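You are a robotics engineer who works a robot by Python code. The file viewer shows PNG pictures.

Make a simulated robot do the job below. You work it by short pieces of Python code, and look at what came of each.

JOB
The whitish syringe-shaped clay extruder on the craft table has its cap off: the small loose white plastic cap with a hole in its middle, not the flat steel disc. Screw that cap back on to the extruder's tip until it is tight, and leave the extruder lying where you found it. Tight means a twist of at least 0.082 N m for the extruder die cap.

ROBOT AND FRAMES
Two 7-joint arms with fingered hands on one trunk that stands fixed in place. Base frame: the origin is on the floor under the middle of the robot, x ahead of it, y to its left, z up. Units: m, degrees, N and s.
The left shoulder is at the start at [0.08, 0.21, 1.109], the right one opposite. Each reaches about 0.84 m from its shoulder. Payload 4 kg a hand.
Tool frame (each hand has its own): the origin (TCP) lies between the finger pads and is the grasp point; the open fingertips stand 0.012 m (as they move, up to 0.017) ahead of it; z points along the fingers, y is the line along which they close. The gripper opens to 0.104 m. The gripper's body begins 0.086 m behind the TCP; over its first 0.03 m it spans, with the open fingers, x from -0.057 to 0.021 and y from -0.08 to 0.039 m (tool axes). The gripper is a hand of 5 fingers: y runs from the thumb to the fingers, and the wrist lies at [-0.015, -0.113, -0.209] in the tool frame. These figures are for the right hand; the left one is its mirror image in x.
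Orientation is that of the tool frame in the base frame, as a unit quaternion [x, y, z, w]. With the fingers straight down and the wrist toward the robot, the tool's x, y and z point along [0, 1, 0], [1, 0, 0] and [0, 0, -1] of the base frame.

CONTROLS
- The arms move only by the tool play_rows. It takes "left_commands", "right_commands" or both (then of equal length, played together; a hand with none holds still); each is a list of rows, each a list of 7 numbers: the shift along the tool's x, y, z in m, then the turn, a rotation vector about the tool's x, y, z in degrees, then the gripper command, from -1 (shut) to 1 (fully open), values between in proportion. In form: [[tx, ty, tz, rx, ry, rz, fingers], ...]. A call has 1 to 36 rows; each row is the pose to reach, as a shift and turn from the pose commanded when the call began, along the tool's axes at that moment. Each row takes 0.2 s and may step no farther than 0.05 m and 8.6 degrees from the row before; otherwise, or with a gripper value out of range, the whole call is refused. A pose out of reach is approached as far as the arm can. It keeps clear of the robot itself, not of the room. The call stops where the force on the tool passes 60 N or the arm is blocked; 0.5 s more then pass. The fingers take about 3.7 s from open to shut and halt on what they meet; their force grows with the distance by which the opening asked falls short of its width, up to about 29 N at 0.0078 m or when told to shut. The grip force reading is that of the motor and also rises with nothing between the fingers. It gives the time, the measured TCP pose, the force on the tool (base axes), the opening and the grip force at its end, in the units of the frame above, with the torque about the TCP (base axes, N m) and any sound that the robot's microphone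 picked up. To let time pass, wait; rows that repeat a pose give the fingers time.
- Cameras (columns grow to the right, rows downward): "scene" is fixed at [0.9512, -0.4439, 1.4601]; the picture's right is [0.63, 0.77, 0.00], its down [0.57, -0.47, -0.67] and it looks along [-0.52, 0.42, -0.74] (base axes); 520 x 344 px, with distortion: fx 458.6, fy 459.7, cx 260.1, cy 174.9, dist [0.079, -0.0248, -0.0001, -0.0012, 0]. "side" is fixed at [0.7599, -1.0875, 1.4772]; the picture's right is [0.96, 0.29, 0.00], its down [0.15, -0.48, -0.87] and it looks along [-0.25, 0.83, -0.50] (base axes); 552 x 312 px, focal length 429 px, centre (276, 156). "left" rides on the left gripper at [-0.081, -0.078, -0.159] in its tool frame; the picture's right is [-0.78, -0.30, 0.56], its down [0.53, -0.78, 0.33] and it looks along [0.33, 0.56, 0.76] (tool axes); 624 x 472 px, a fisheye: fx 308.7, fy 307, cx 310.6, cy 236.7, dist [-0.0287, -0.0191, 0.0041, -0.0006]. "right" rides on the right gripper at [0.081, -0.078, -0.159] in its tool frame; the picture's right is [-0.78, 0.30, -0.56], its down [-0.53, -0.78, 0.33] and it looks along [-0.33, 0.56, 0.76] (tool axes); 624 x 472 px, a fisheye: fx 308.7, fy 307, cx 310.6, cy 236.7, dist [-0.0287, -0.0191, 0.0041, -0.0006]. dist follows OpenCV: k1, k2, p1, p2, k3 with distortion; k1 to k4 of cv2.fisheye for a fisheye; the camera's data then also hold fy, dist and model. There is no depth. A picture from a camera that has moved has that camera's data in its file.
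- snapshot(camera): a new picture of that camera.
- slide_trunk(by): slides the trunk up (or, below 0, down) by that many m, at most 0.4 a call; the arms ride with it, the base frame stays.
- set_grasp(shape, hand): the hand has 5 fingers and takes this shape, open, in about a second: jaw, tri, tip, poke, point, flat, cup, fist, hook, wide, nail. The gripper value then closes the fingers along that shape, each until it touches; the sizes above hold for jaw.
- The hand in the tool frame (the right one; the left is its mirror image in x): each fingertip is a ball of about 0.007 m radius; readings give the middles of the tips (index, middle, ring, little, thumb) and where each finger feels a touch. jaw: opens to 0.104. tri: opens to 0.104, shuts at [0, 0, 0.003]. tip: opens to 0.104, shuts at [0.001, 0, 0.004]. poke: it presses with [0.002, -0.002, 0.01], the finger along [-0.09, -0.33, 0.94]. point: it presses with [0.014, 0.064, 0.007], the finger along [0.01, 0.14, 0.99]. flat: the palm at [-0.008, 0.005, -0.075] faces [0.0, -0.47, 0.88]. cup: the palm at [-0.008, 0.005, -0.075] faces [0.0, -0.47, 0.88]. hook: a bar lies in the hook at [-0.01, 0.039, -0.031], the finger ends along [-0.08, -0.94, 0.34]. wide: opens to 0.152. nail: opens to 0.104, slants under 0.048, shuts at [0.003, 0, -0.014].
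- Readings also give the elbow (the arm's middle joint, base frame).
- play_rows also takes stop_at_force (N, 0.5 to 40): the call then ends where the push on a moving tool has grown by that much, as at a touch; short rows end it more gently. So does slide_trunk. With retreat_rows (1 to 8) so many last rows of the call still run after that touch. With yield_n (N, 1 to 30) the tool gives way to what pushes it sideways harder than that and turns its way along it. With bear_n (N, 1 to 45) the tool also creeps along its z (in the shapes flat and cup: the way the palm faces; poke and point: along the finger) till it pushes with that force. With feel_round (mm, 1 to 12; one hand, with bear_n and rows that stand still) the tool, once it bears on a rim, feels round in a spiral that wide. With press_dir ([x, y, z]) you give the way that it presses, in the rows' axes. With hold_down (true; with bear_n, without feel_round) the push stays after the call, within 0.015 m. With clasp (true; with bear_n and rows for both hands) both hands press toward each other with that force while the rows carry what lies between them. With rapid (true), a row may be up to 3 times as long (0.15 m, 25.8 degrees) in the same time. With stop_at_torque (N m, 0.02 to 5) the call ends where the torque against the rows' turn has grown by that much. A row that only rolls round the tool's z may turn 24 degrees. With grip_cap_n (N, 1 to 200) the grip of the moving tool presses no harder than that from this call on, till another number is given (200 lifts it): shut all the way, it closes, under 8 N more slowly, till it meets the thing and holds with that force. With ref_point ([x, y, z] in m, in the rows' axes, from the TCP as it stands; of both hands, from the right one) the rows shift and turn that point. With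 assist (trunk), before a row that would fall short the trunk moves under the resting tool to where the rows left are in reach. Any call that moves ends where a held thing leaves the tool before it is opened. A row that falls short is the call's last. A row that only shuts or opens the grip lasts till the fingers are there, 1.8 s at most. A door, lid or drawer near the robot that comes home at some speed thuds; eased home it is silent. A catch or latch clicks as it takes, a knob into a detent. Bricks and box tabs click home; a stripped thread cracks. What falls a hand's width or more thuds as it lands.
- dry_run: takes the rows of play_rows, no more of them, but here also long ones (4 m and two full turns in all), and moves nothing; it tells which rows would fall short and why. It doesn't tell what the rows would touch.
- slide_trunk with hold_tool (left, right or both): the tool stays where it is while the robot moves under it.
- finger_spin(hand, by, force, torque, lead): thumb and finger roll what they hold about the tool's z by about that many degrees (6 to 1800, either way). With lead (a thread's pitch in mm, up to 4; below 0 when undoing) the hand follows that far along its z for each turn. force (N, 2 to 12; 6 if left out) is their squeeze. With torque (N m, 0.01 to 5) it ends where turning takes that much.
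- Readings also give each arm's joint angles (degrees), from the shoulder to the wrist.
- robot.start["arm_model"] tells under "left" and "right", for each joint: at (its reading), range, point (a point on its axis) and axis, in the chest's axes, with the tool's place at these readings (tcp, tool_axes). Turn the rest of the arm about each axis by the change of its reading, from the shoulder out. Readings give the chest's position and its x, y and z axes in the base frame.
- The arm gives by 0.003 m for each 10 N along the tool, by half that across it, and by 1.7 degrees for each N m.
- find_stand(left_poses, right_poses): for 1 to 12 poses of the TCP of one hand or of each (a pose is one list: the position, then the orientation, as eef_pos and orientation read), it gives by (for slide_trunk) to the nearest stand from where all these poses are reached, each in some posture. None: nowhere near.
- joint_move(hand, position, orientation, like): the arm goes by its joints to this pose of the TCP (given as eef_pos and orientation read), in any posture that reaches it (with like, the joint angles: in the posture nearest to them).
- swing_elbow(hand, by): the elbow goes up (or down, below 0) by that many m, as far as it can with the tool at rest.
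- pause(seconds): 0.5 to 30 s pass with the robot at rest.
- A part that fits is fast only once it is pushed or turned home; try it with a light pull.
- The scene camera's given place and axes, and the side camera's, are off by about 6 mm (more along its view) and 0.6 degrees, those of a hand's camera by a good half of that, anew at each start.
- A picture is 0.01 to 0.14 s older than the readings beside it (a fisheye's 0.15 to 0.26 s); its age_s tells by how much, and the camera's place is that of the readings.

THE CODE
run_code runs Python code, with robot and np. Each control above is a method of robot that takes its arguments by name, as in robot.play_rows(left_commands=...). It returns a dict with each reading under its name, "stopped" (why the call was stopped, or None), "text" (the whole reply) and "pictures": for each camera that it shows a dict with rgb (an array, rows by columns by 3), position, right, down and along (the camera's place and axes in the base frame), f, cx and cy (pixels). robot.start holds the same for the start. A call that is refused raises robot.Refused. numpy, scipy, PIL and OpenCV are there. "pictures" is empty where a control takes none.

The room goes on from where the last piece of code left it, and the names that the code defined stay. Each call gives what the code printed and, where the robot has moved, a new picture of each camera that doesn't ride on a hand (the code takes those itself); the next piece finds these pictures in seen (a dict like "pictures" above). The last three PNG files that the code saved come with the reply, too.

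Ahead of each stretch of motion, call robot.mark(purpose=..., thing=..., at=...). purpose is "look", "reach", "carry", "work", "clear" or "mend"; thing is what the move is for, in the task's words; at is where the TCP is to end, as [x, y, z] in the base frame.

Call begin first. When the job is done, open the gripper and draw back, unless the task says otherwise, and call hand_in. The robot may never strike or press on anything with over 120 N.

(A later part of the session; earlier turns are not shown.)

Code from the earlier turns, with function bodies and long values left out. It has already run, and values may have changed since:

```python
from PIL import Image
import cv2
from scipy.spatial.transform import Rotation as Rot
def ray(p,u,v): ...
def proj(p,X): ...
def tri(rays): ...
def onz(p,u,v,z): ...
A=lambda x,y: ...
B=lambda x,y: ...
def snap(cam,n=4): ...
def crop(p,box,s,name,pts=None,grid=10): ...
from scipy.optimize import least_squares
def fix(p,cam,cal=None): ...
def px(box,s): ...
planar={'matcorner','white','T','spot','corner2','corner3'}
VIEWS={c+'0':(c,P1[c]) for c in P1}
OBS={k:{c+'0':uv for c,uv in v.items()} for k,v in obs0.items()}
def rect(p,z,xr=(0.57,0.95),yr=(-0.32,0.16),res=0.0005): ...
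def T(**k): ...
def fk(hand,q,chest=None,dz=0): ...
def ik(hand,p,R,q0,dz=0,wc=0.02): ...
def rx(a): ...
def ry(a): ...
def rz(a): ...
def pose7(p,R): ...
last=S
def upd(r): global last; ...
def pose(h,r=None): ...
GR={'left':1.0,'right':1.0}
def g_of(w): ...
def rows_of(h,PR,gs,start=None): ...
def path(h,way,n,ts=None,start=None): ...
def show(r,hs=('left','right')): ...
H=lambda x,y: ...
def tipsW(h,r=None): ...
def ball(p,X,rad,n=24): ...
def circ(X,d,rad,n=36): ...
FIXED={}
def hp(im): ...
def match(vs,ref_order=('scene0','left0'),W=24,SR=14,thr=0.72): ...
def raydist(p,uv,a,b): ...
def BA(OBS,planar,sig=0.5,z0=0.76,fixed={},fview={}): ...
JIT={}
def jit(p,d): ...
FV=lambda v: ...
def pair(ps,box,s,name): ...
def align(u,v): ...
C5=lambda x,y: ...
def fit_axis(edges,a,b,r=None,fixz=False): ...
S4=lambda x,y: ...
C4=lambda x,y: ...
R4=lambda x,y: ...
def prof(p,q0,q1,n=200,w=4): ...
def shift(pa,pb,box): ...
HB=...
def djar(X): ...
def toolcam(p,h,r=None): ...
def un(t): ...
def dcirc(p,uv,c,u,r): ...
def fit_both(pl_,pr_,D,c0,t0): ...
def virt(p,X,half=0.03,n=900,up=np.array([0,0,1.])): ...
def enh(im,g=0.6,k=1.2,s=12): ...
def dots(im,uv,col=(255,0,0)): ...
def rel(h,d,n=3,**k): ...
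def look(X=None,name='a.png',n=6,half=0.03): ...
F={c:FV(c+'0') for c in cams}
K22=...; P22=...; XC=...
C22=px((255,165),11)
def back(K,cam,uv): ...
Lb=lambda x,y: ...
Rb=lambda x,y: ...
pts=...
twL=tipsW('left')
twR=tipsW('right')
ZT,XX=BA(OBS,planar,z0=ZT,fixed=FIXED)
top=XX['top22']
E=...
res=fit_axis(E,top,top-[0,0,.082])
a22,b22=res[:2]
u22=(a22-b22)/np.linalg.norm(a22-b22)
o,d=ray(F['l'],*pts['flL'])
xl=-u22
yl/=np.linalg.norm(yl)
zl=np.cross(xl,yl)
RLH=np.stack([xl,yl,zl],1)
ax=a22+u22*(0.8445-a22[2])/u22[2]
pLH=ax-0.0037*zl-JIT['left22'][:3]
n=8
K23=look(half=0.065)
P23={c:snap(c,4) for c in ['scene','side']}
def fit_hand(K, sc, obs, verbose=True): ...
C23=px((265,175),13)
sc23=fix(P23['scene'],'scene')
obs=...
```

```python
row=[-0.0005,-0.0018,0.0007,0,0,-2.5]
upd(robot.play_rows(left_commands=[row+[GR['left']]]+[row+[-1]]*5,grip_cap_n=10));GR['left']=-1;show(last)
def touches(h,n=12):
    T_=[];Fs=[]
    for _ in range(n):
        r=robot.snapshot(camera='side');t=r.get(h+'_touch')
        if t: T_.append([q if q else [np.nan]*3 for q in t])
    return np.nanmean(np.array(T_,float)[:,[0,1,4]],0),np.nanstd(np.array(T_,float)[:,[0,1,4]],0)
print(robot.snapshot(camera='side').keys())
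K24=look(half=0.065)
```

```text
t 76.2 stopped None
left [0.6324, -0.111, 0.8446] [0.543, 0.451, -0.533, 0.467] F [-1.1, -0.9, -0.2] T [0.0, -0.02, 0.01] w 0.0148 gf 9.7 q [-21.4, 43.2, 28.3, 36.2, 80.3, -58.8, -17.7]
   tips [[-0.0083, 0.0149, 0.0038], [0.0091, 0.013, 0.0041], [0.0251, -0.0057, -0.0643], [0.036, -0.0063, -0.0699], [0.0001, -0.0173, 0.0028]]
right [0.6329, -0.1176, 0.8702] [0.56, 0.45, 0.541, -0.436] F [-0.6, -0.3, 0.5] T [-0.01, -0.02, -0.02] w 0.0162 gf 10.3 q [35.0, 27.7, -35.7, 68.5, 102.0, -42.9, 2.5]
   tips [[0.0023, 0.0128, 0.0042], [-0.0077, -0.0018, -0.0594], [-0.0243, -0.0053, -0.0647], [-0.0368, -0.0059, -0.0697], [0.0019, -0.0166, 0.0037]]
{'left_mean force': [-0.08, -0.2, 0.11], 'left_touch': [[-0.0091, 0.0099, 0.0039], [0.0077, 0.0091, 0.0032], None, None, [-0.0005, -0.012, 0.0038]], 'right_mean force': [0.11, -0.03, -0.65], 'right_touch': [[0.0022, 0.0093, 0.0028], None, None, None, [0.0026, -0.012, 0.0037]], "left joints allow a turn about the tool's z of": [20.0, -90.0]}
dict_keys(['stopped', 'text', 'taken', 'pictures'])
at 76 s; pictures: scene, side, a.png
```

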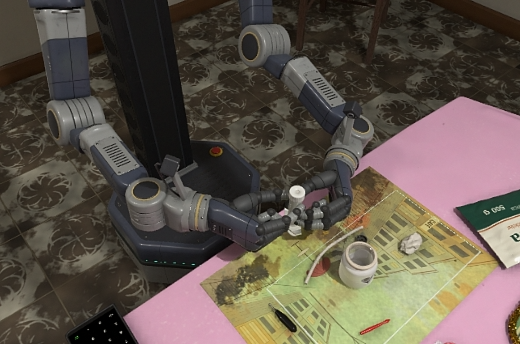

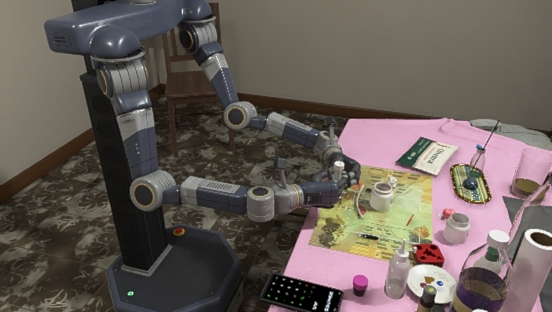

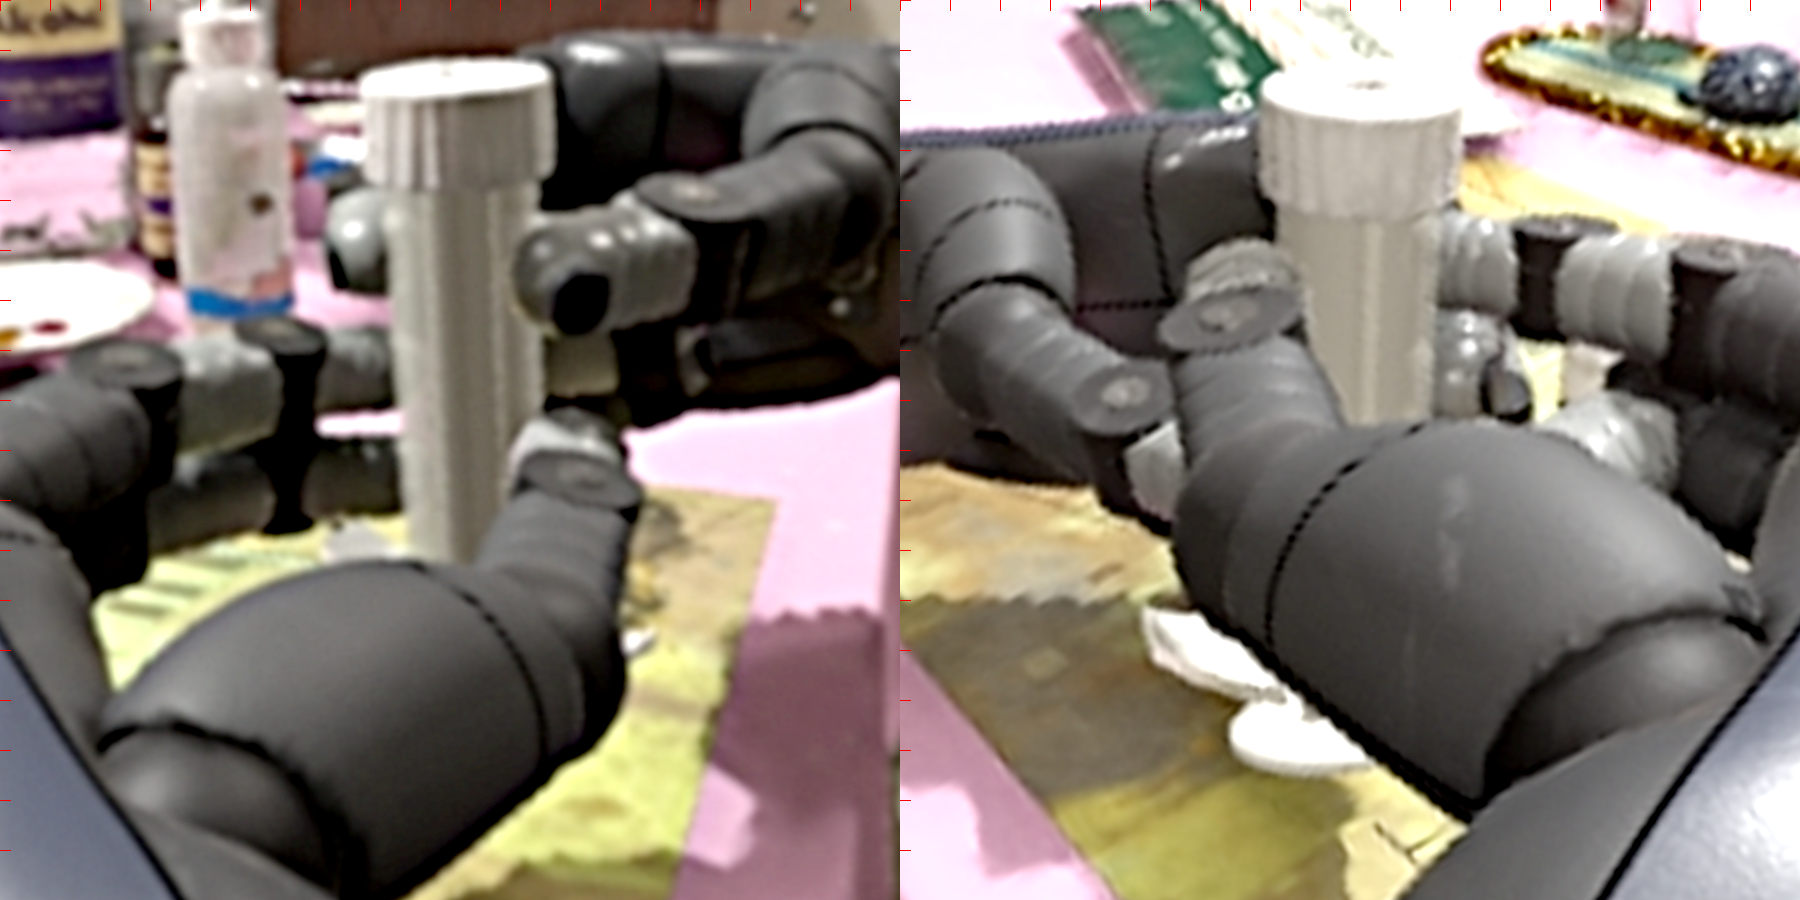

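```python
p0,R0=pose('right')
GR['right']=g_of(0.05)
tgt=p0+[-0.008,-0.06,0.012]
robot.mark(purpose='clear',thing='clay extruder',at=[float(v) for v in tgt])
PRr=[(p0,R0)]+path('right',[(p0+R0@[0,0,-0.02],R0),(tgt,rx(-12)@R0)],6)
upd(robot.play_rows(right_commands=rows_of('right',PRr,[g_of(0.034)]+list(np.linspace(g_of(0.04),g_of(0.068),6)))));show(last)
ok=last['stopped'] is None and last.get('left_touch') and all(last['left_touch'][i] for i in (0,1,4))
if ok:
    upd(robot.set_grasp(shape='tri',hand='right'))
    K25=look(half=0.065);P25={c:snap(c,4) for c in ['scene','side']}
    crop(P25['scene'],(265,175,335,245),13,'b.png');show(last)
```

```text
t 79.5 stopped None
left [0.6324, -0.1111, 0.8446] [0.543, 0.451, -0.533, 0.467] F [0.7, -0.4, 0.7] T [-0.01, -0.04, -0.01] w 0.0148 gf 10.4 q [-21.3, 43.3, 28.3, 36.0, 80.3, -58.8, -17.8]
   tips [[-0.0097, 0.0155, 0.0044], [0.009, 0.0139, 0.0039], [0.0255, -0.0038, -0.0664], [0.037, -0.0042, -0.071], [0.0001, -0.0173, 0.0028]]
right [0.6261, -0.1762, 0.8826] [0.601, 0.506, 0.491, -0.376] F [0.3, -0.4, 0.3] T [0.02, -0.01, 0.03] w 0.0712 gf 0.0 q [45.1, 32.5, -39.2, 73.3, 90.2, -50.4, 9.2]
   tips [[-0.0004, 0.041, 0.0045], [-0.0085, -0.0028, -0.0467], [-0.0248, -0.0065, -0.0557], [-0.0361, -0.0091, -0.0617], [0.0007, -0.0423, 0.0026]]
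{'left_touch': [[-0.0095, 0.0106, 0.0041], [0.009, 0.0096, 0.004], None, None, [0.0006, -0.0108, 0.0027]], "right joints allow a turn about the tool's z of": [130.0, -70.0]}
t 80.4 stopped None
left [0.6323, -0.1111, 0.8446] [0.543, 0.451, -0.533, 0.467] F [0.3, -0.8, 0.9] T [0.0, 0.03, -0.03] w 0.0148 gf 9.5 q [-21.3, 43.3, 28.3, 36.0, 80.3, -58.8, -17.8]
   tips [[-0.0097, 0.0155, 0.0044], [0.009, 0.0139, 0.0039], [0.0255, -0.0038, -0.0664], [0.037, -0.0042, -0.071], [0.0001, -0.0173, 0.0028]]
right [0.6262, -0.1762, 0.8827] [0.601, 0.507, 0.492, -0.375] F [-0.8, -0.2, 0.1] T [-0.04, 0.01, -0.02] w 0.0929 gf 0.2 q [45.1, 32.5, -39.2, 73.3, 90.3, -50.4, 9.2]
   tips [[0.0074, 0.0579, 0.0031], [-0.0091, 0.0526, 0.0035], [-0.0248, -0.0065, -0.0557], [-0.0361, -0.0091, -0.0617], [0.0, -0.0588, 0.0022]]
{'left_touch': [[-0.009, 0.01, 0.0041], [0.0087, 0.0082, 0.0039], None, None, [0.0009, -0.0112, 0.0031]]}
at 85 s; pictures: scene, side, a.png, b.png
```

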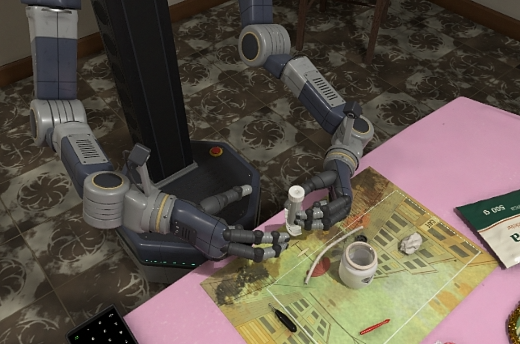

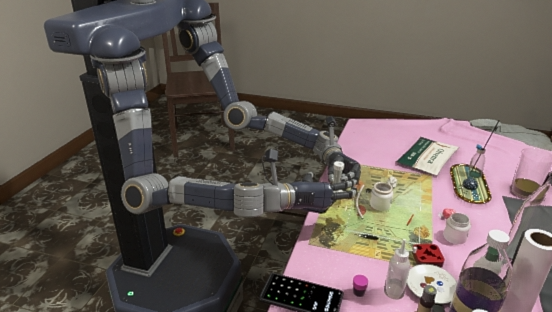

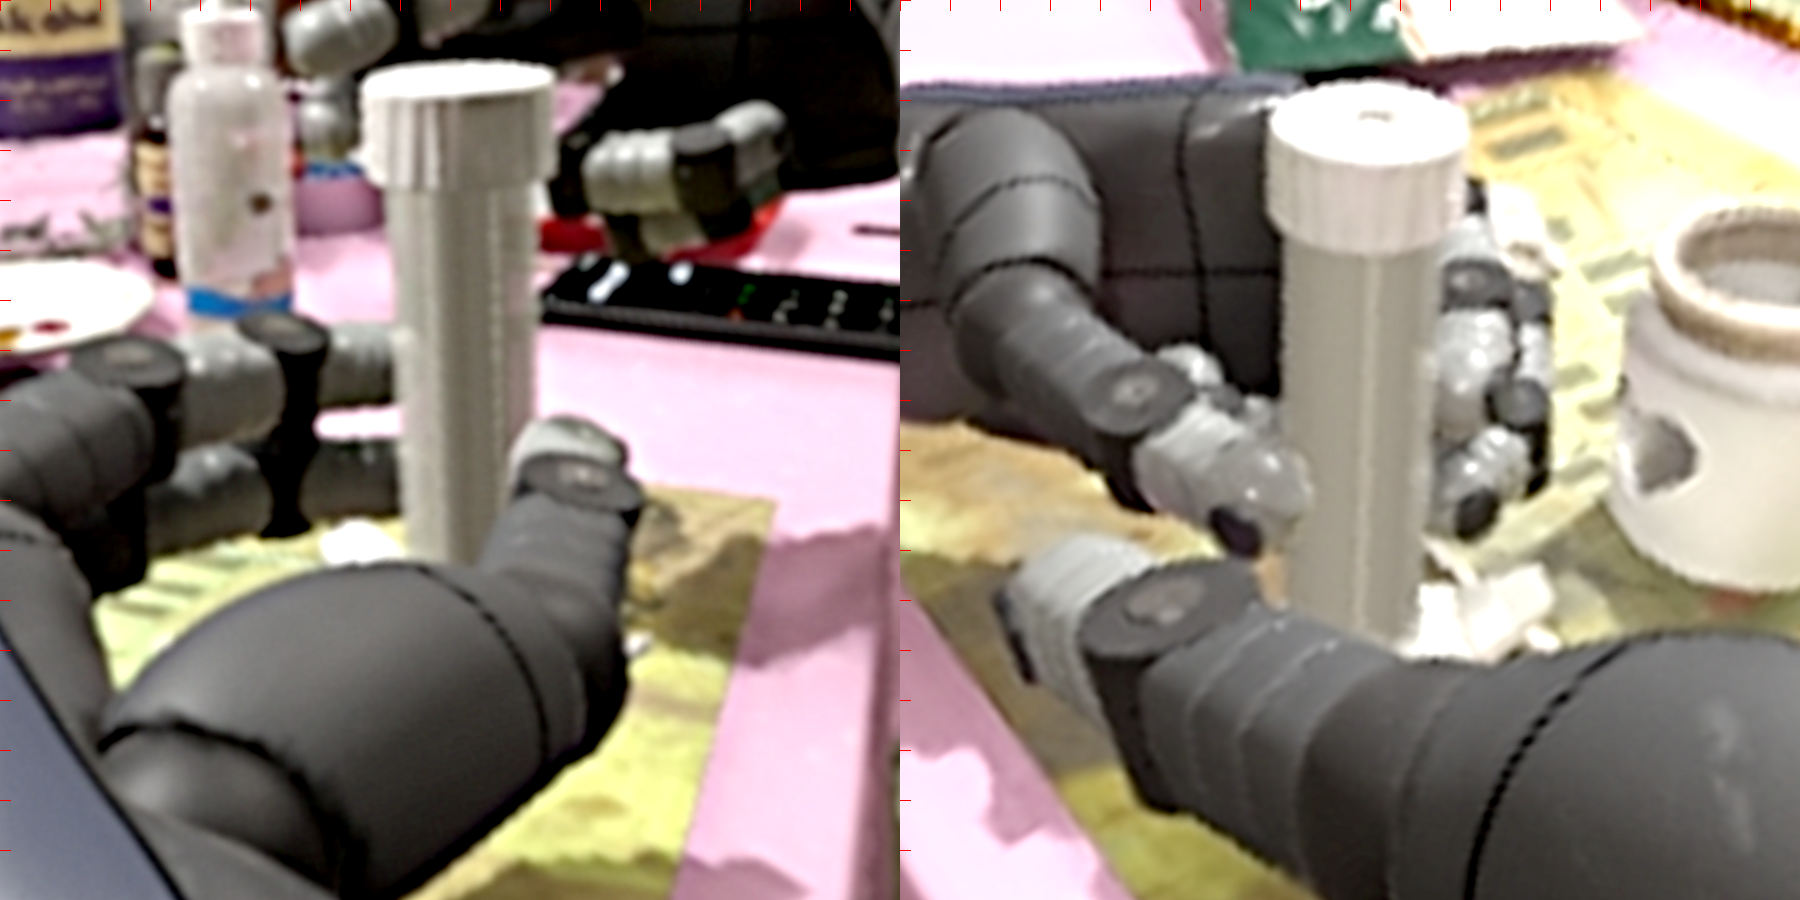

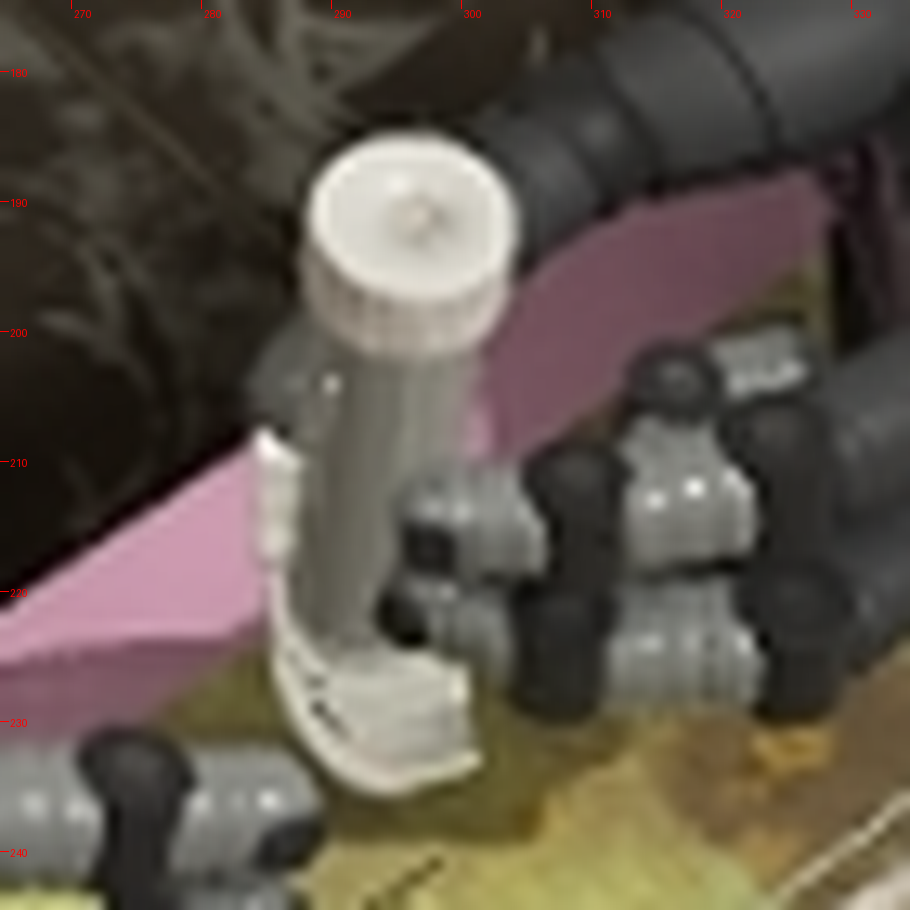

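```python
sc25=fix(P25['scene'],'scene')
obs={('l','edge'):[(388,200),(394,320),(399,420),(403,515),(535,200),(538,350),(540,400)],('r','edge'):[(1281,250),(1280,370),(1287,580),(1443,255),(1424,570)],('s','edge'):[C23(295,460),C23(290,560),C23(477,370),C23(467,450)],
 ('l','top'):[(458,78)],('r','top'):[(1369,123)],('s','top'):[C23(412,215)],
 ('l','lt'):[(571,472)],('r','lt'):[(1258,488)],('r','li'):[(1465,382)],('s','li'):[C23(445,510)]}
x25,c25,u25,t25=fit_hand(K25,sc25,obs)
pl0,Rl0=pose('left')
RLT=rx(45)@Rl0;pLT=np.array([0.634,-0.128,0.814])
uT=RLT@u25;topT=pLT+RLT@t25
zr=-uT;yr=RLT[:,1]-zr*(zr@RLT[:,1]);yr/=np.linalg.norm(yr);RRT=np.stack([np.cross(yr,zr),yr,zr],1)@rz(-12)
pRT=topT+RRT@[0,-0.001,0.002]
print(uT,topT,pRT,'pad',topT-0.1*uT)
n=16
PL=[(pl0,Rl0)]*2+path('left',[(pLT,RLT)],n-2)
PRr=path('right',[(pRT+0.03*uT,RRT)],n)
for (pl,Rl),(pr,Rr_) in zip(PL,PRr): print((Rr_.T@(pl+Rl@t25-pr)*1000).round(0),end=' ')
GR['right']=g_of(0.04)
gs=np.maximum(np.linspace(0.9,-0.6,n),GR['right'])
kw=dict(left_commands=rows_of('left',PL,[-1]*n),right_commands=rows_of('right',PRr,gs))
print(robot.dry_run(**kw)['text'][:30],min(djar(HB@R.T+p) for p,R in PL),min((p+R@(t25-.1*u25+[0,0,s]))[2] for p,R in PL for s in(-.013,.013)))
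```

```text
top [ 0.6318 -0.114   0.8974] tilt [1.8 0.6] dl [ 0.     -0.0001  0.0006] dr [-0.0002  0.0007 -0.0001] rms 0.5
in left tool: axis at [ 0.  -1.6  3.6] top [-52.2   1.3   3.1] dir [-0.9984  0.0557 -0.0111]
[ 0.0314 -0.6995  0.714 ] [ 0.6335 -0.1669  0.849 ] [ 0.6324 -0.1656  0.8475] pad [ 0.6303 -0.097   0.7776]
[29. -7. 57.] [31. -6. 57.] [32. -6. 56.] [33. -5. 53.] [33. -4. 50.] [33. -2. 45.] [31. -1. 41.] [28. -0. 37.] [24.  0. 33.] [19.  1. 30.] [14.  1. 28.] [ 9.  1. 27.] [ 5.  1. 27.] [ 2.  1. 28.] [ 1.  1. 28.] [ 0.  1. 28.] every row is in reach
left fin 0.030265286259354804 0.76851876513675
at 87 s; pictures: scene, side
```

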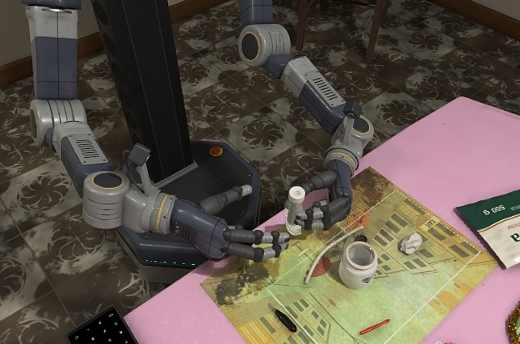

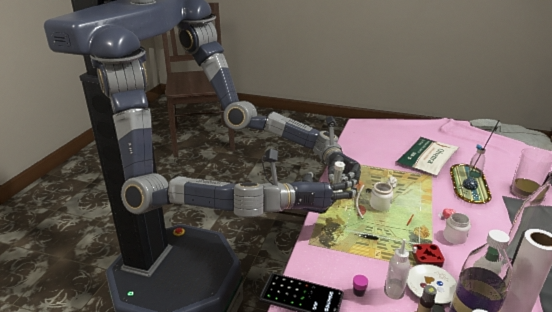

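```python
l=snap('left',2);sh=shift(K25['l'],l,(360,220,400,262));print(sh)
if np.abs(sh[0]).max()<3:
    PRr=path('right',[(pRT+0.034*uT+RRT@[-0.008,0,0],rx(8)@RRT),(pRT+0.021*uT,RRT)],n,ts=[0,0.75,1])
    kw=dict(left_commands=rows_of('left',PL,[-1]*n),right_commands=rows_of('right',PRr,gs))
    robot.mark(purpose='reach',thing='white plastic cap',at=[float(v) for v in pRT])
    upd(robot.play_rows(**kw));show(last)
    def look(X=None,name='a.png',n=3,half=0.03,up=None):
        X=XC if X is None else X;up=UP if up is None else up
        l=snap('left',n);r=snap('right',n);pl_=fix(l,'left');pr_=fix(r,'right')
        fl,vl=virt(pl_,X,half,up=up);fr,vr=virt(pr_,X,half,up=up)
        ims=[enh(fl(l['rgb']),g=.7,k=0.7),enh(fr(r['rgb']),g=.7,k=0.3)]
        for im in ims:
            for t in range(0,900,50):
                cv2.line(im,(t,0),(t,10),(255,0,0));cv2.line(im,(0,t),(10,t),(255,0,0))
        Image.fromarray(np.hstack(ims)).save(name)
        return dict(l=l,r=r,vl=vl,vr=vr,ims=ims,rd=last)
    XC=topT-0.015*uT;UP=uT
    K26=look(half=0.05);P26={c:snap(c,3) for c in ['scene','side']}
    crop(P26['scene'],(250,185,325,260),12,'b.png')
```

```text
(array([-0.23, -0.71]), 0.994)
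t 93.8 stopped None
left [0.6339, -0.1257, 0.8136] [0.678, 0.622, -0.321, 0.223] F [0.4, -0.2, 0.2] T [-0.01, -0.01, 0.04] w 0.016 gf 10.4 q [-21.7, 47.6, 5.8, 51.8, 29.5, -58.1, 20.6]
   tips [[-0.0097, 0.0155, 0.0044], [0.0089, 0.0125, 0.0026], [0.0255, -0.0038, -0.0664], [0.037, -0.0042, -0.071], [0.0001, -0.0173, 0.0028]]
right [0.6329, -0.1808, 0.8623] [0.634, 0.673, 0.266, -0.274] F [0.8, 0.0, -0.4] T [0.02, 0.0, -0.05] w 0.0394 gf 0.1 q [42.5, 51.7, -49.2, 67.8, 76.7, -62.5, 10.8]
   tips [[0.0078, 0.0263, 0.0045], [-0.0083, 0.0276, 0.0041], [-0.0248, -0.0065, -0.0557], [-0.0361, -0.0091, -0.0617], [-0.0002, -0.0272, 0.0027]]
{'left_touch': [[-0.0092, 0.0098, 0.004], [0.0085, 0.0071, 0.0042], None, None, [0.0002, -0.0121, 0.003]], "left joints allow a turn about the tool's z of": [60.0, -70.0], "right joints allow a turn about the tool's z of": [120.0, -70.0]}
at 94 s; pictures: scene, side, a.png, b.png
```

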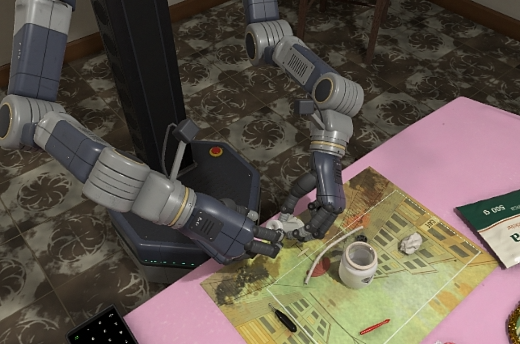

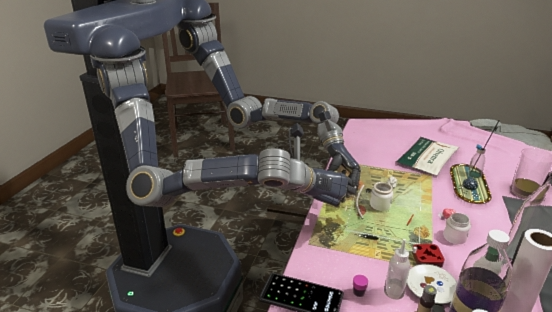

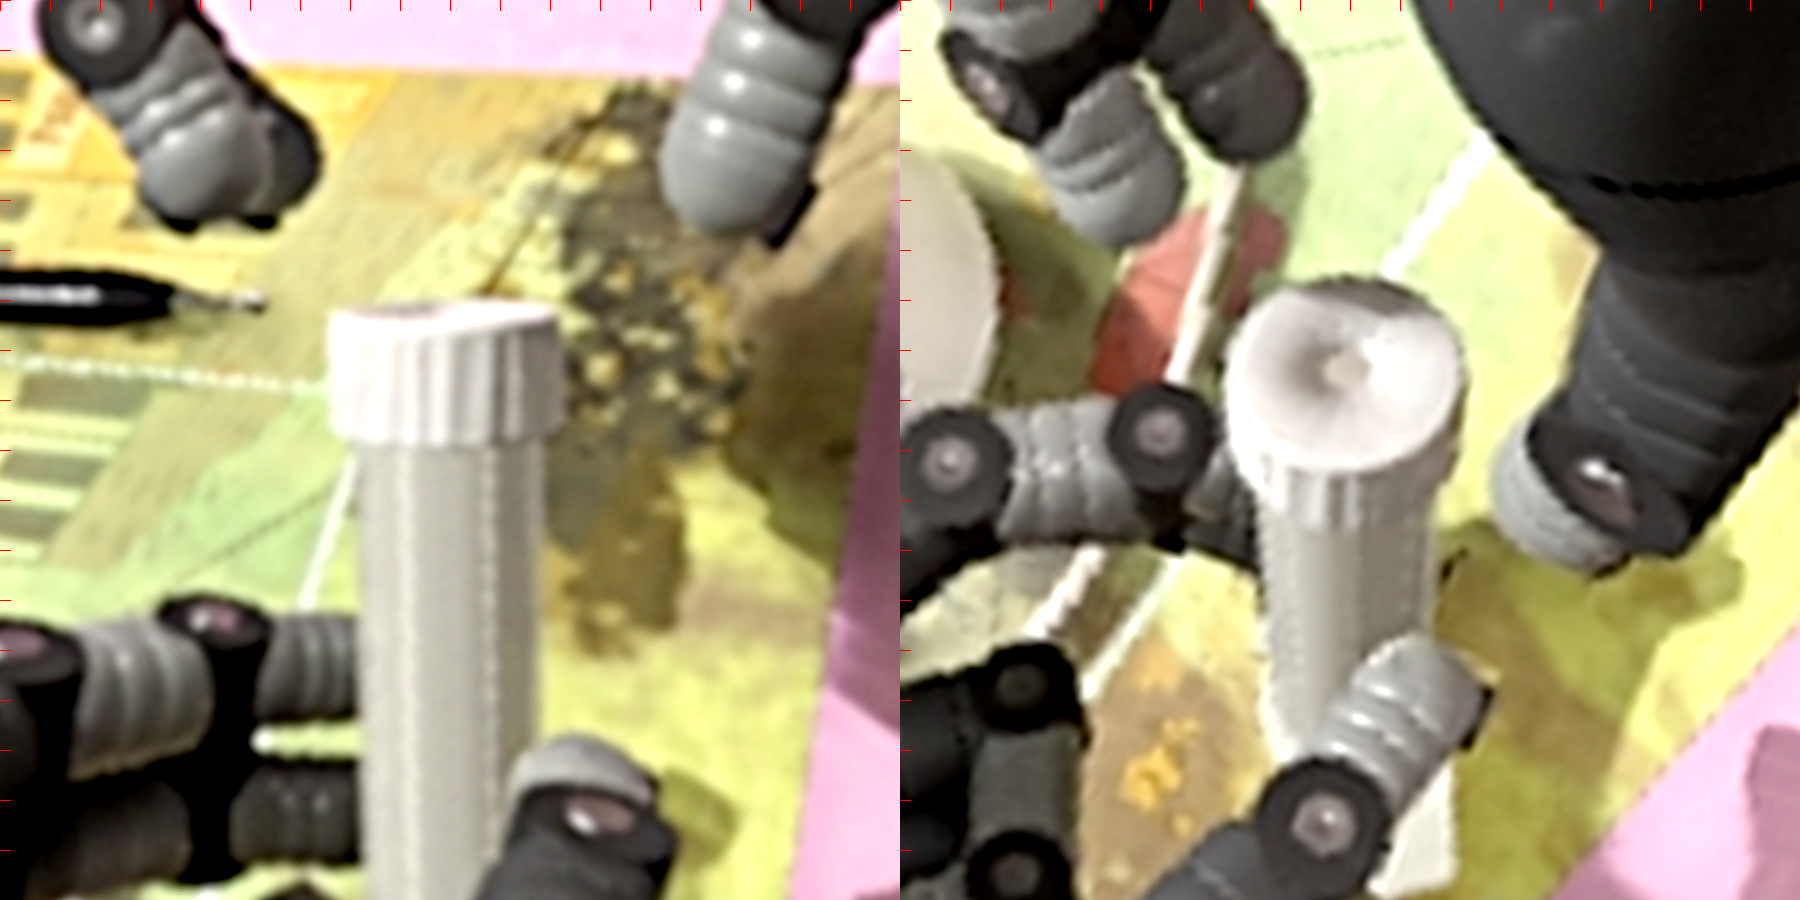

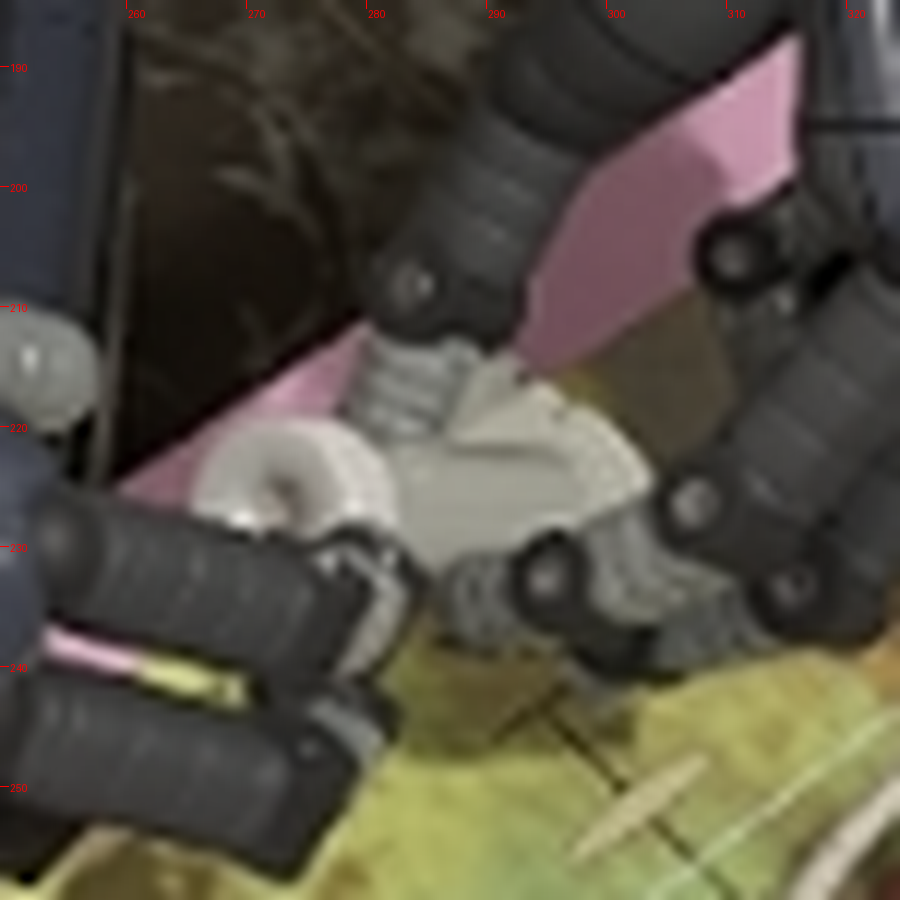

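```python
C26=px((250,185),12);sc26=fix(P26['scene'],'scene')
_un=un
Rb_=align(np.array([0,0,1.]),uT)
def un(t): v=np.array([t[0],t[1],1.]);return Rb_@v/np.linalg.norm(v)
obs={('l','edge'):[(357,460),(356,560),(358,660),(360,740),(362,850),(545,460),(541,600),(538,720)],('r','edge'):[(1257,510),(1262,600),(1266,700),(1438,510),(1432,610)],('s','edge'):[C26(430,565),C26(520,535),C26(420,443),C26(560,450)],
 ('l','top'):[(447,316)],('r','top'):[(1345,374)],('s','top'):[C26(280,492)],
 ('l','lt'):[(584,805),],('r','lt'):[(1415,692)],('l','rt'):[(728,172)],('r','rt'):[(1570,495)],('l','ri'):[(205,165)],('r','ri'):[(1120,185)]}
x26,c26,u26,t26=fit_hand(K26,sc26,obs)
pr,Rr0=pose('right');tR=Rr0.T@(x26[:3]-pr-x26[8:11]);uR=Rr0.T@un(x26[3:5]);print('cap top in right tool',(tR*1000).round(1),'axis',uR)
pt=toolcam(fix(K26['r'],'right'),'right')
print([ (onz(pt,*back(K26,'right',(x-900,y)),z)*1000).round(1) for x,y,z in [(1120,185,.004),(1248,102,.004),(1570,495,.003),(1345,374,tR[2])]])
```

```text
top [ 0.6336 -0.1643  0.8504] tilt [ 1.  -1.5] dl [ 0.0007  0.001  -0.0006] dr [-0.0002  0.0025  0.0015] rms 1.37
in left tool: axis at [ 0.  -3.5  1.2] top [-54.5   0.4   2. ] dir [-0.9974  0.071   0.0135]
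cap top in right tool [ 0.4  1.5 19.3] axis [-0.0191  0.0162 -0.9997]
[array([ 8.3, 27.1,  4. ]), array([-8.5, 26.3,  4. ]), array([  1.4, -29.5,   3. ]), array([ 0.4,  1.9, 19.3])]
at 94 s; pictures: none, as the robot has not moved
```

```python
GR['right']=g_of(0.033)
s=0.5-0.5*np.cos(np.pi*np.arange(1,6)/5)
upd(robot.play_rows(right_commands=[[0,0.001*k,0.0213*k,0,0,0,g_of(0.04) if k<.9 else GR['right']] for k in map(float,s)]));show(last)
K27=look(half=0.05)
```

```text
t 95.1 stopped None
left [0.6338, -0.1257, 0.8134] [0.677, 0.623, -0.323, 0.223] F [0.1, -0.5, 0.3] T [-0.02, 0.01, -0.03] w 0.016 gf 10.2 q [-21.7, 47.6, 5.8, 51.8, 29.5, -58.1, 20.5]
   tips [[-0.0097, 0.0155, 0.0044], [0.0089, 0.0125, 0.0026], [0.0255, -0.0038, -0.0664], [0.037, -0.0042, -0.071], [0.0001, -0.0173, 0.0028]]
right [0.632, -0.1645, 0.8473] [0.634, 0.672, 0.265, -0.274] F [-0.2, 0.3, -0.2] T [0.0, 0.04, 0.0] w 0.0342 gf 0.1 q [41.1, 49.7, -49.9, 67.9, 75.1, -60.2, 11.1]
   tips [[0.0082, 0.0236, 0.0038], [-0.008, 0.0238, 0.0044], [-0.0248, -0.0065, -0.0557], [-0.0361, -0.0091, -0.0617], [-0.0001, -0.0236, 0.0024]]
{'left_touch': [[-0.009, 0.01, 0.0037], [0.0091, 0.0077, 0.0044], None, None, [-0.0003, -0.0119, 0.0022]], "right joints allow a turn about the tool's z of": [120.0, -70.0]}
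at 95 s; pictures: scene, side, a.png
```

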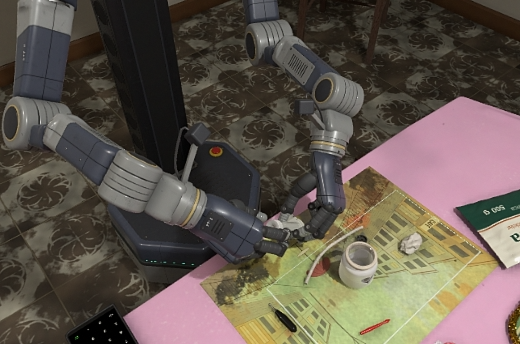

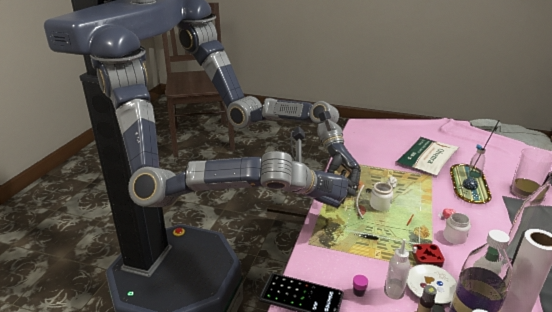

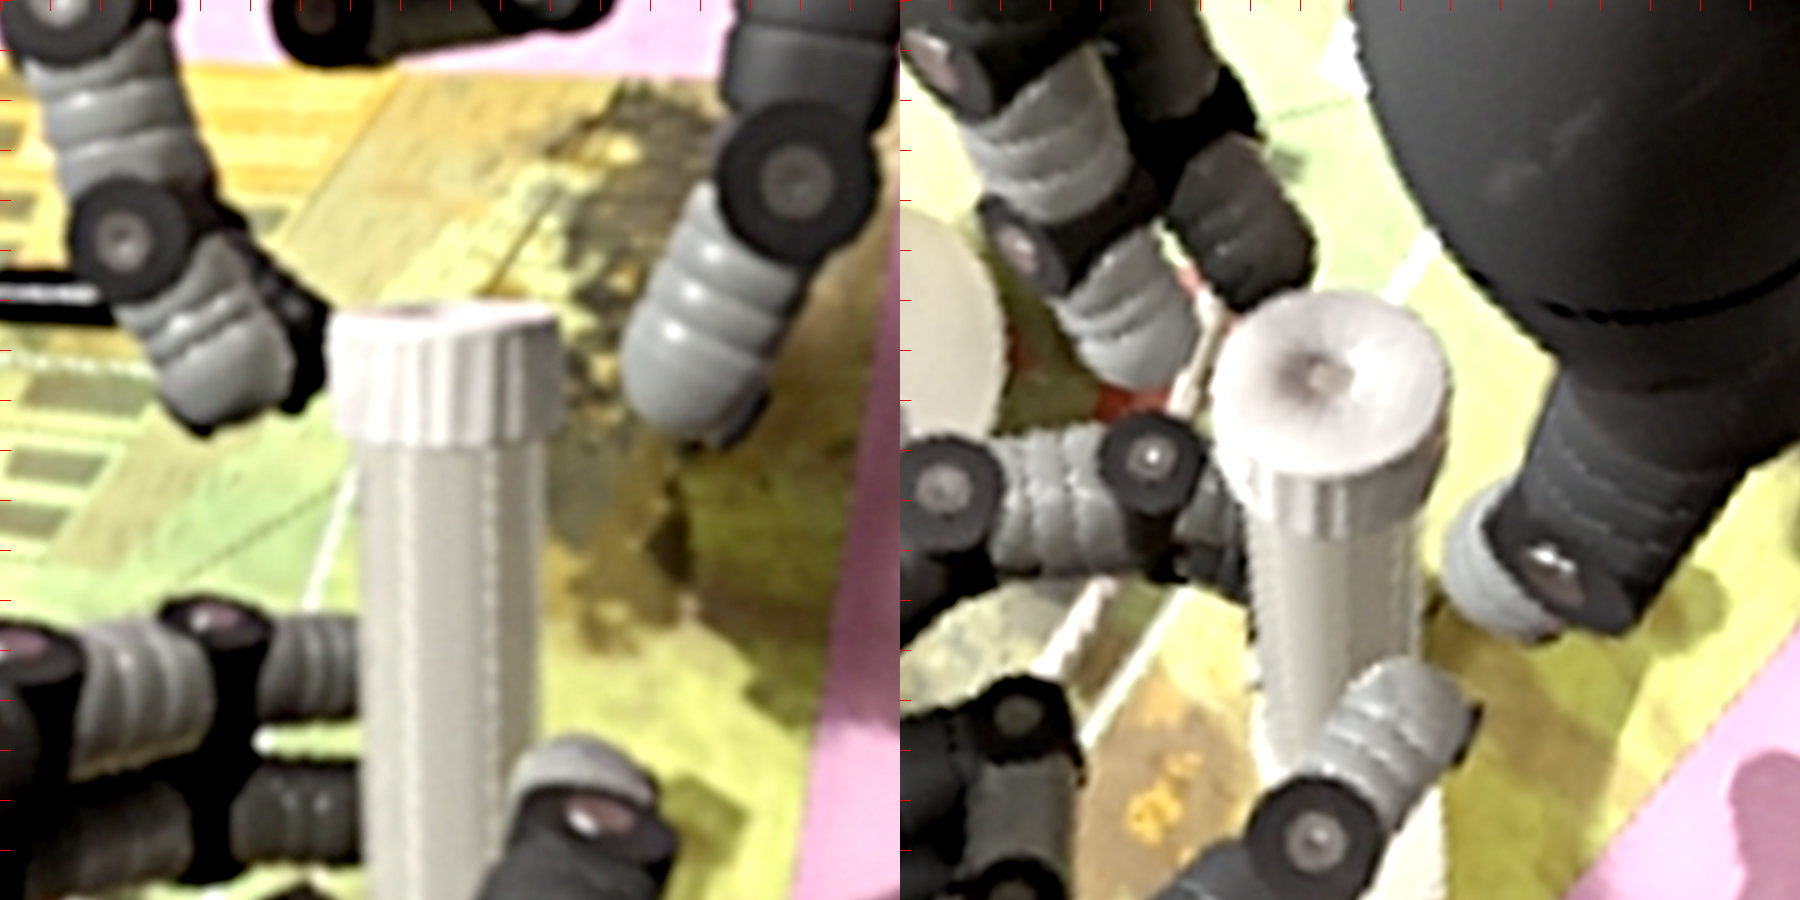

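```python
pt=toolcam(fix(K27['r'],'right'),'right')
cR=onz(pt,*back(K27,'right',(1332-900,383)),-0.002);print((cR*1000).round(1))
row=[float(np.clip(cR[0]-0.0004,-.002,.002)),float(np.clip(cR[1]-0.0006,-.002,.002)),0,0,0,0];print(row)
upd(robot.play_rows(right_commands=[row+[GR['right']]]+[row+[-1]]*5,grip_cap_n=12));GR['right']=-1;show(last)
def tq(r=None):
    r=r or last;ax=pose('right',r)[1][:,2]
    Fl=np.array(r.get('left_mean force',r['left_ft_force']));Fr=np.array(r.get('right_mean force',r['right_ft_force']))
    print('twist R %.3f  L %.3f'%(-np.array(r['right_torque'])@ax,np.array(r['left_torque'])@ax),'F_R',(pose('right',r)[1].T@Fr).round(1),'F_L',(pose('left',r)[1].T@Fl).round(1))
    for h in('left','right'):
        t=r.get(h+'_touch') or [None]*5
        print(' ',h,'gf',r[h+'_grasp_force'],'touch',[None if t[i] is None else (np.array(t[i])*1000).round(1).tolist() for i in(0,1,4)],'tips',[(np.array(r[h+'_fingertips'][i])*1000).round(1).tolist() for i in(0,1,4)])
tq();r28=last
K28=look(half=0.05);S28=snap('scene',2)
```

```text
[ 1.4  2.  -2. ]
[0.0009669450329913402, 0.00140977590951415, 0, 0, 0, 0]
t 97.6 stopped None
left [0.6339, -0.1261, 0.8134] [0.678, 0.622, -0.323, 0.222] F [-1.3, 0.3, -0.6] T [0.03, -0.01, -0.03] w 0.016 gf 10.0 q [-21.8, 47.7, 5.8, 51.7, 29.5, -58.0, 20.5]
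   tips [[-0.0097, 0.0155, 0.0044], [0.0089, 0.0125, 0.0026], [0.0255, -0.0038, -0.0664], [0.037, -0.0042, -0.071], [0.0001, -0.0173, 0.0028]]
right [0.635, -0.163, 0.8476] [0.634, 0.672, 0.267, -0.274] F [0.3, -0.2, -0.9] T [0.0, 0.03, -0.03] w 0.0187 gf 12.0 q [40.9, 50.0, -49.8, 67.7, 75.1, -60.1, 11.2]
   tips [[0.0093, 0.014, 0.004], [-0.0092, 0.0162, 0.0034], [-0.0253, -0.0059, -0.0651], [-0.0373, -0.0074, -0.0696], [-0.0005, -0.0173, 0.0027]]
{'left_mean force': [-0.86, -0.31, -0.07], 'left_touch': [[-0.0088, 0.0086, 0.0041], [0.009, 0.0089, 0.0036], None, None, [-0.0005, -0.0123, 0.0034]], 'right_mean force': [0.7, 0.33, 0.04], 'right_touch': [[0.0055, 0.0111, 0.0047], [-0.0057, 0.0109, 0.0038], None, None, [-0.0003, -0.0117, 0.002]], "right joints allow a turn about the tool's z of": [120.0, -70.0]}
twist R -0.042  L 0.013 F_R [0.2 0.7 0.2] F_L [-0.2 -0.8  0.4]
  left gf 10.0 touch [[-8.8, 8.6, 4.1], [9.0, 8.9, 3.6], [-0.5, -12.3, 3.4]] tips [[-9.7, 15.5, 4.4], [8.9, 12.5, 2.6], [0.1, -17.3, 2.8]]
  right gf 12.0 touch [[5.5, 11.1, 4.7], [-5.7, 10.9, 3.8], [-0.3, -11.7, 2.0]] tips [[9.3, 14.0, 4.0], [-9.2, 16.2, 3.4], [-0.5, -17.3, 2.7]]
at 98 s; pictures: scene, side, a.png
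```

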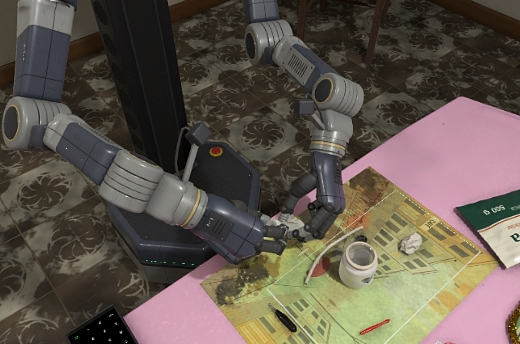

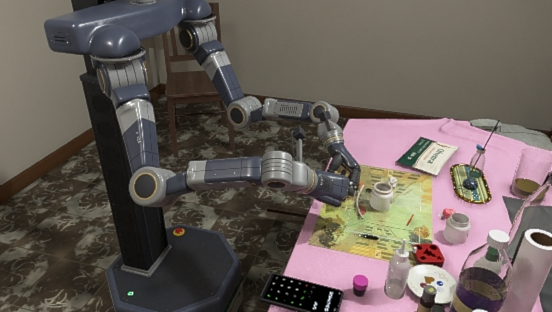

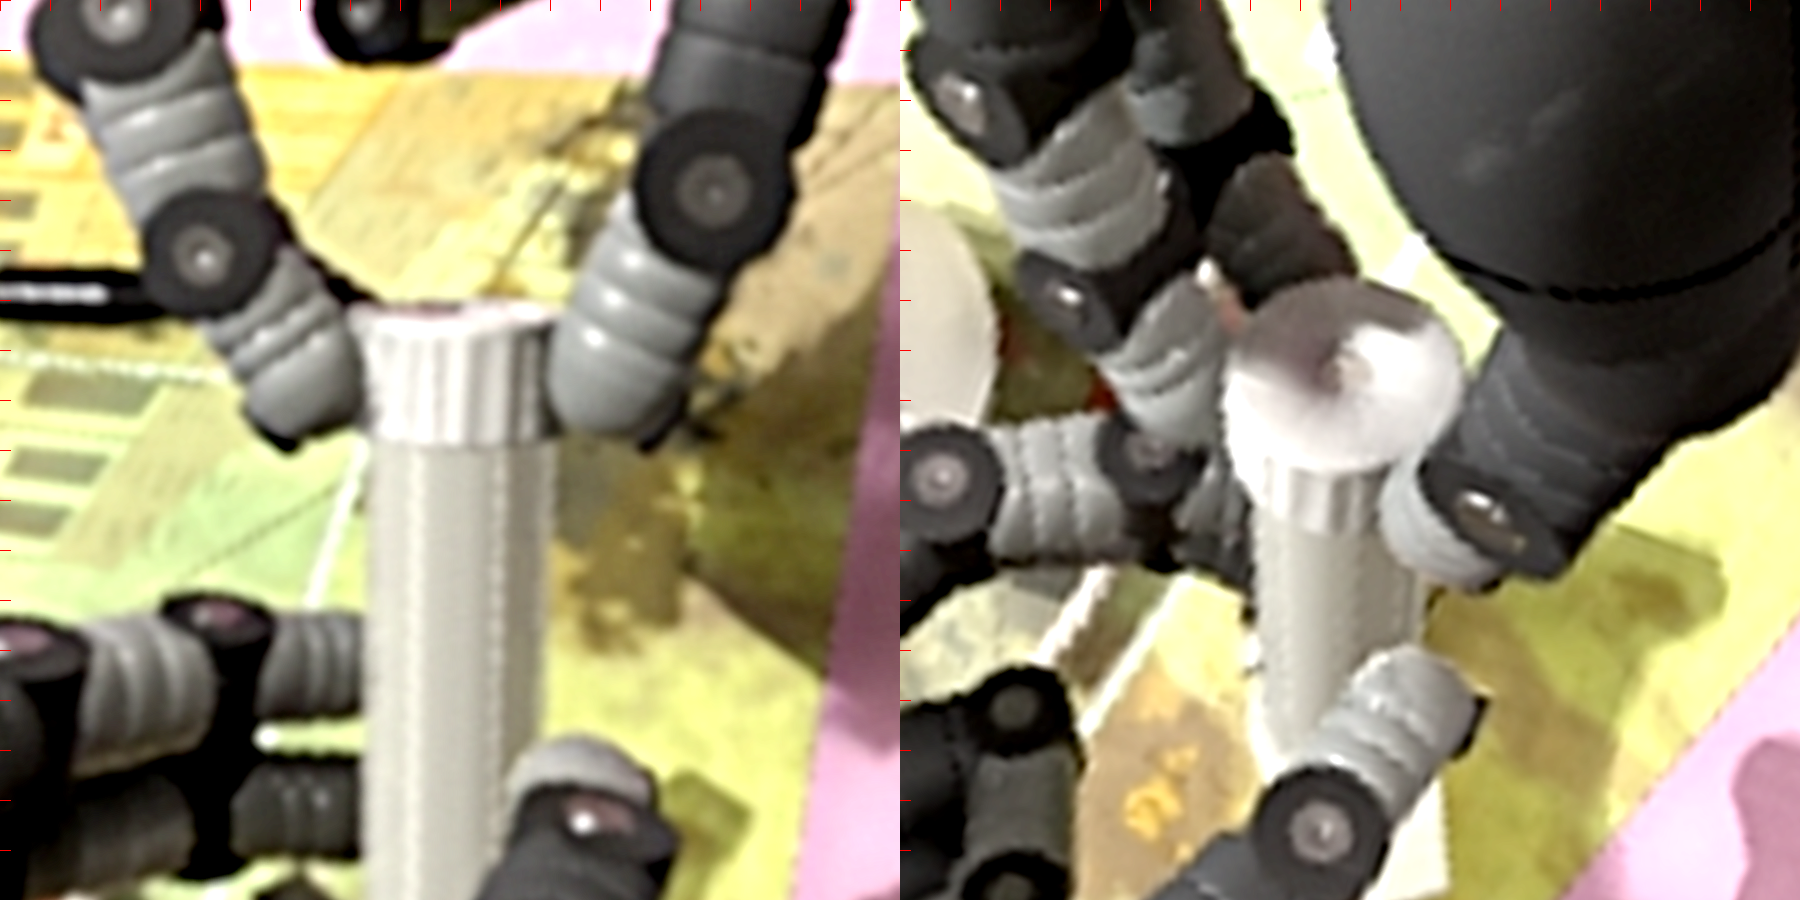

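```python
robot.mark(purpose='work',thing='white plastic cap',at=[float(v) for v in pose('right')[0]])
upd(robot.play_rows(left_commands=[[0,0,0,0,0,0,-1]],grip_cap_n=14));tq()
TW=0
def twist(deg,step=2,hold=2,**k):
    global TW
    n=int(np.ceil(abs(deg)/step));R0=pose('right')[1]
    rows=[[0,0,0,0,0,deg*(i+1)/n,-1] for i in range(n)];rows+= [rows[-1]]*hold
    upd(robot.play_rows(right_commands=rows,**k))
    TW+=Rot.from_matrix(R0.T@pose('right')[1]).as_rotvec(degrees=True)[2]
    print('t',last['t'],'turned',round(TW,1),last['stopped'],{k:v for k,v in last.items() if 'sound' in k or 'hear' in k});tq()
twist(7,hold=0,stop_at_torque=0.11)
K29=look(half=0.05);S29=snap('scene',2);pair([S28,S29],(262,195,322,255),13,'b.png')
```

```text
twist R -0.021  L -0.057 F_R [0.2 1.5 0.3] F_L [-0.5 -1.3  0.2]
  left gf 13.7 touch [[-9.1, 10.0, 3.9], [9.3, 9.3, 2.7], [0.5, -10.9, 3.1]] tips [[-9.7, 15.5, 4.4], [9.0, 13.3, 2.4], [0.4, -16.2, 3.2]]
  right gf 12.1 touch [[6.2, 11.5, 4.2], [-6.4, 12.3, 3.1], [-0.2, -12.2, 2.6]] tips [[9.3, 14.0, 4.0], [-9.2, 16.2, 3.4], [-0.5, -17.3, 2.7]]
t 99.3 turned 6.8 None {}
twist R 0.049  L 0.028 F_R [0.2 2.1 0.3] F_L [-0.2 -1.8  0. ]
  left gf 14.2 touch [[-8.9, 9.8, 4.3], [8.8, 9.1, 3.6], [0.5, -11.2, 2.8]] tips [[-9.7, 15.5, 4.4], [9.1, 12.1, 3.3], [0.4, -16.2, 3.2]]
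  right gf 12.2 touch [[5.4, 11.7, 3.7], [-6.8, 11.8, 2.5], [-0.6, -11.6, 1.9]] tips [[9.3, 14.0, 4.0], [-9.5, 16.4, 3.4], [-0.5, -16.7, 2.8]]
at 99 s; pictures: scene, side, a.png, b.png
```

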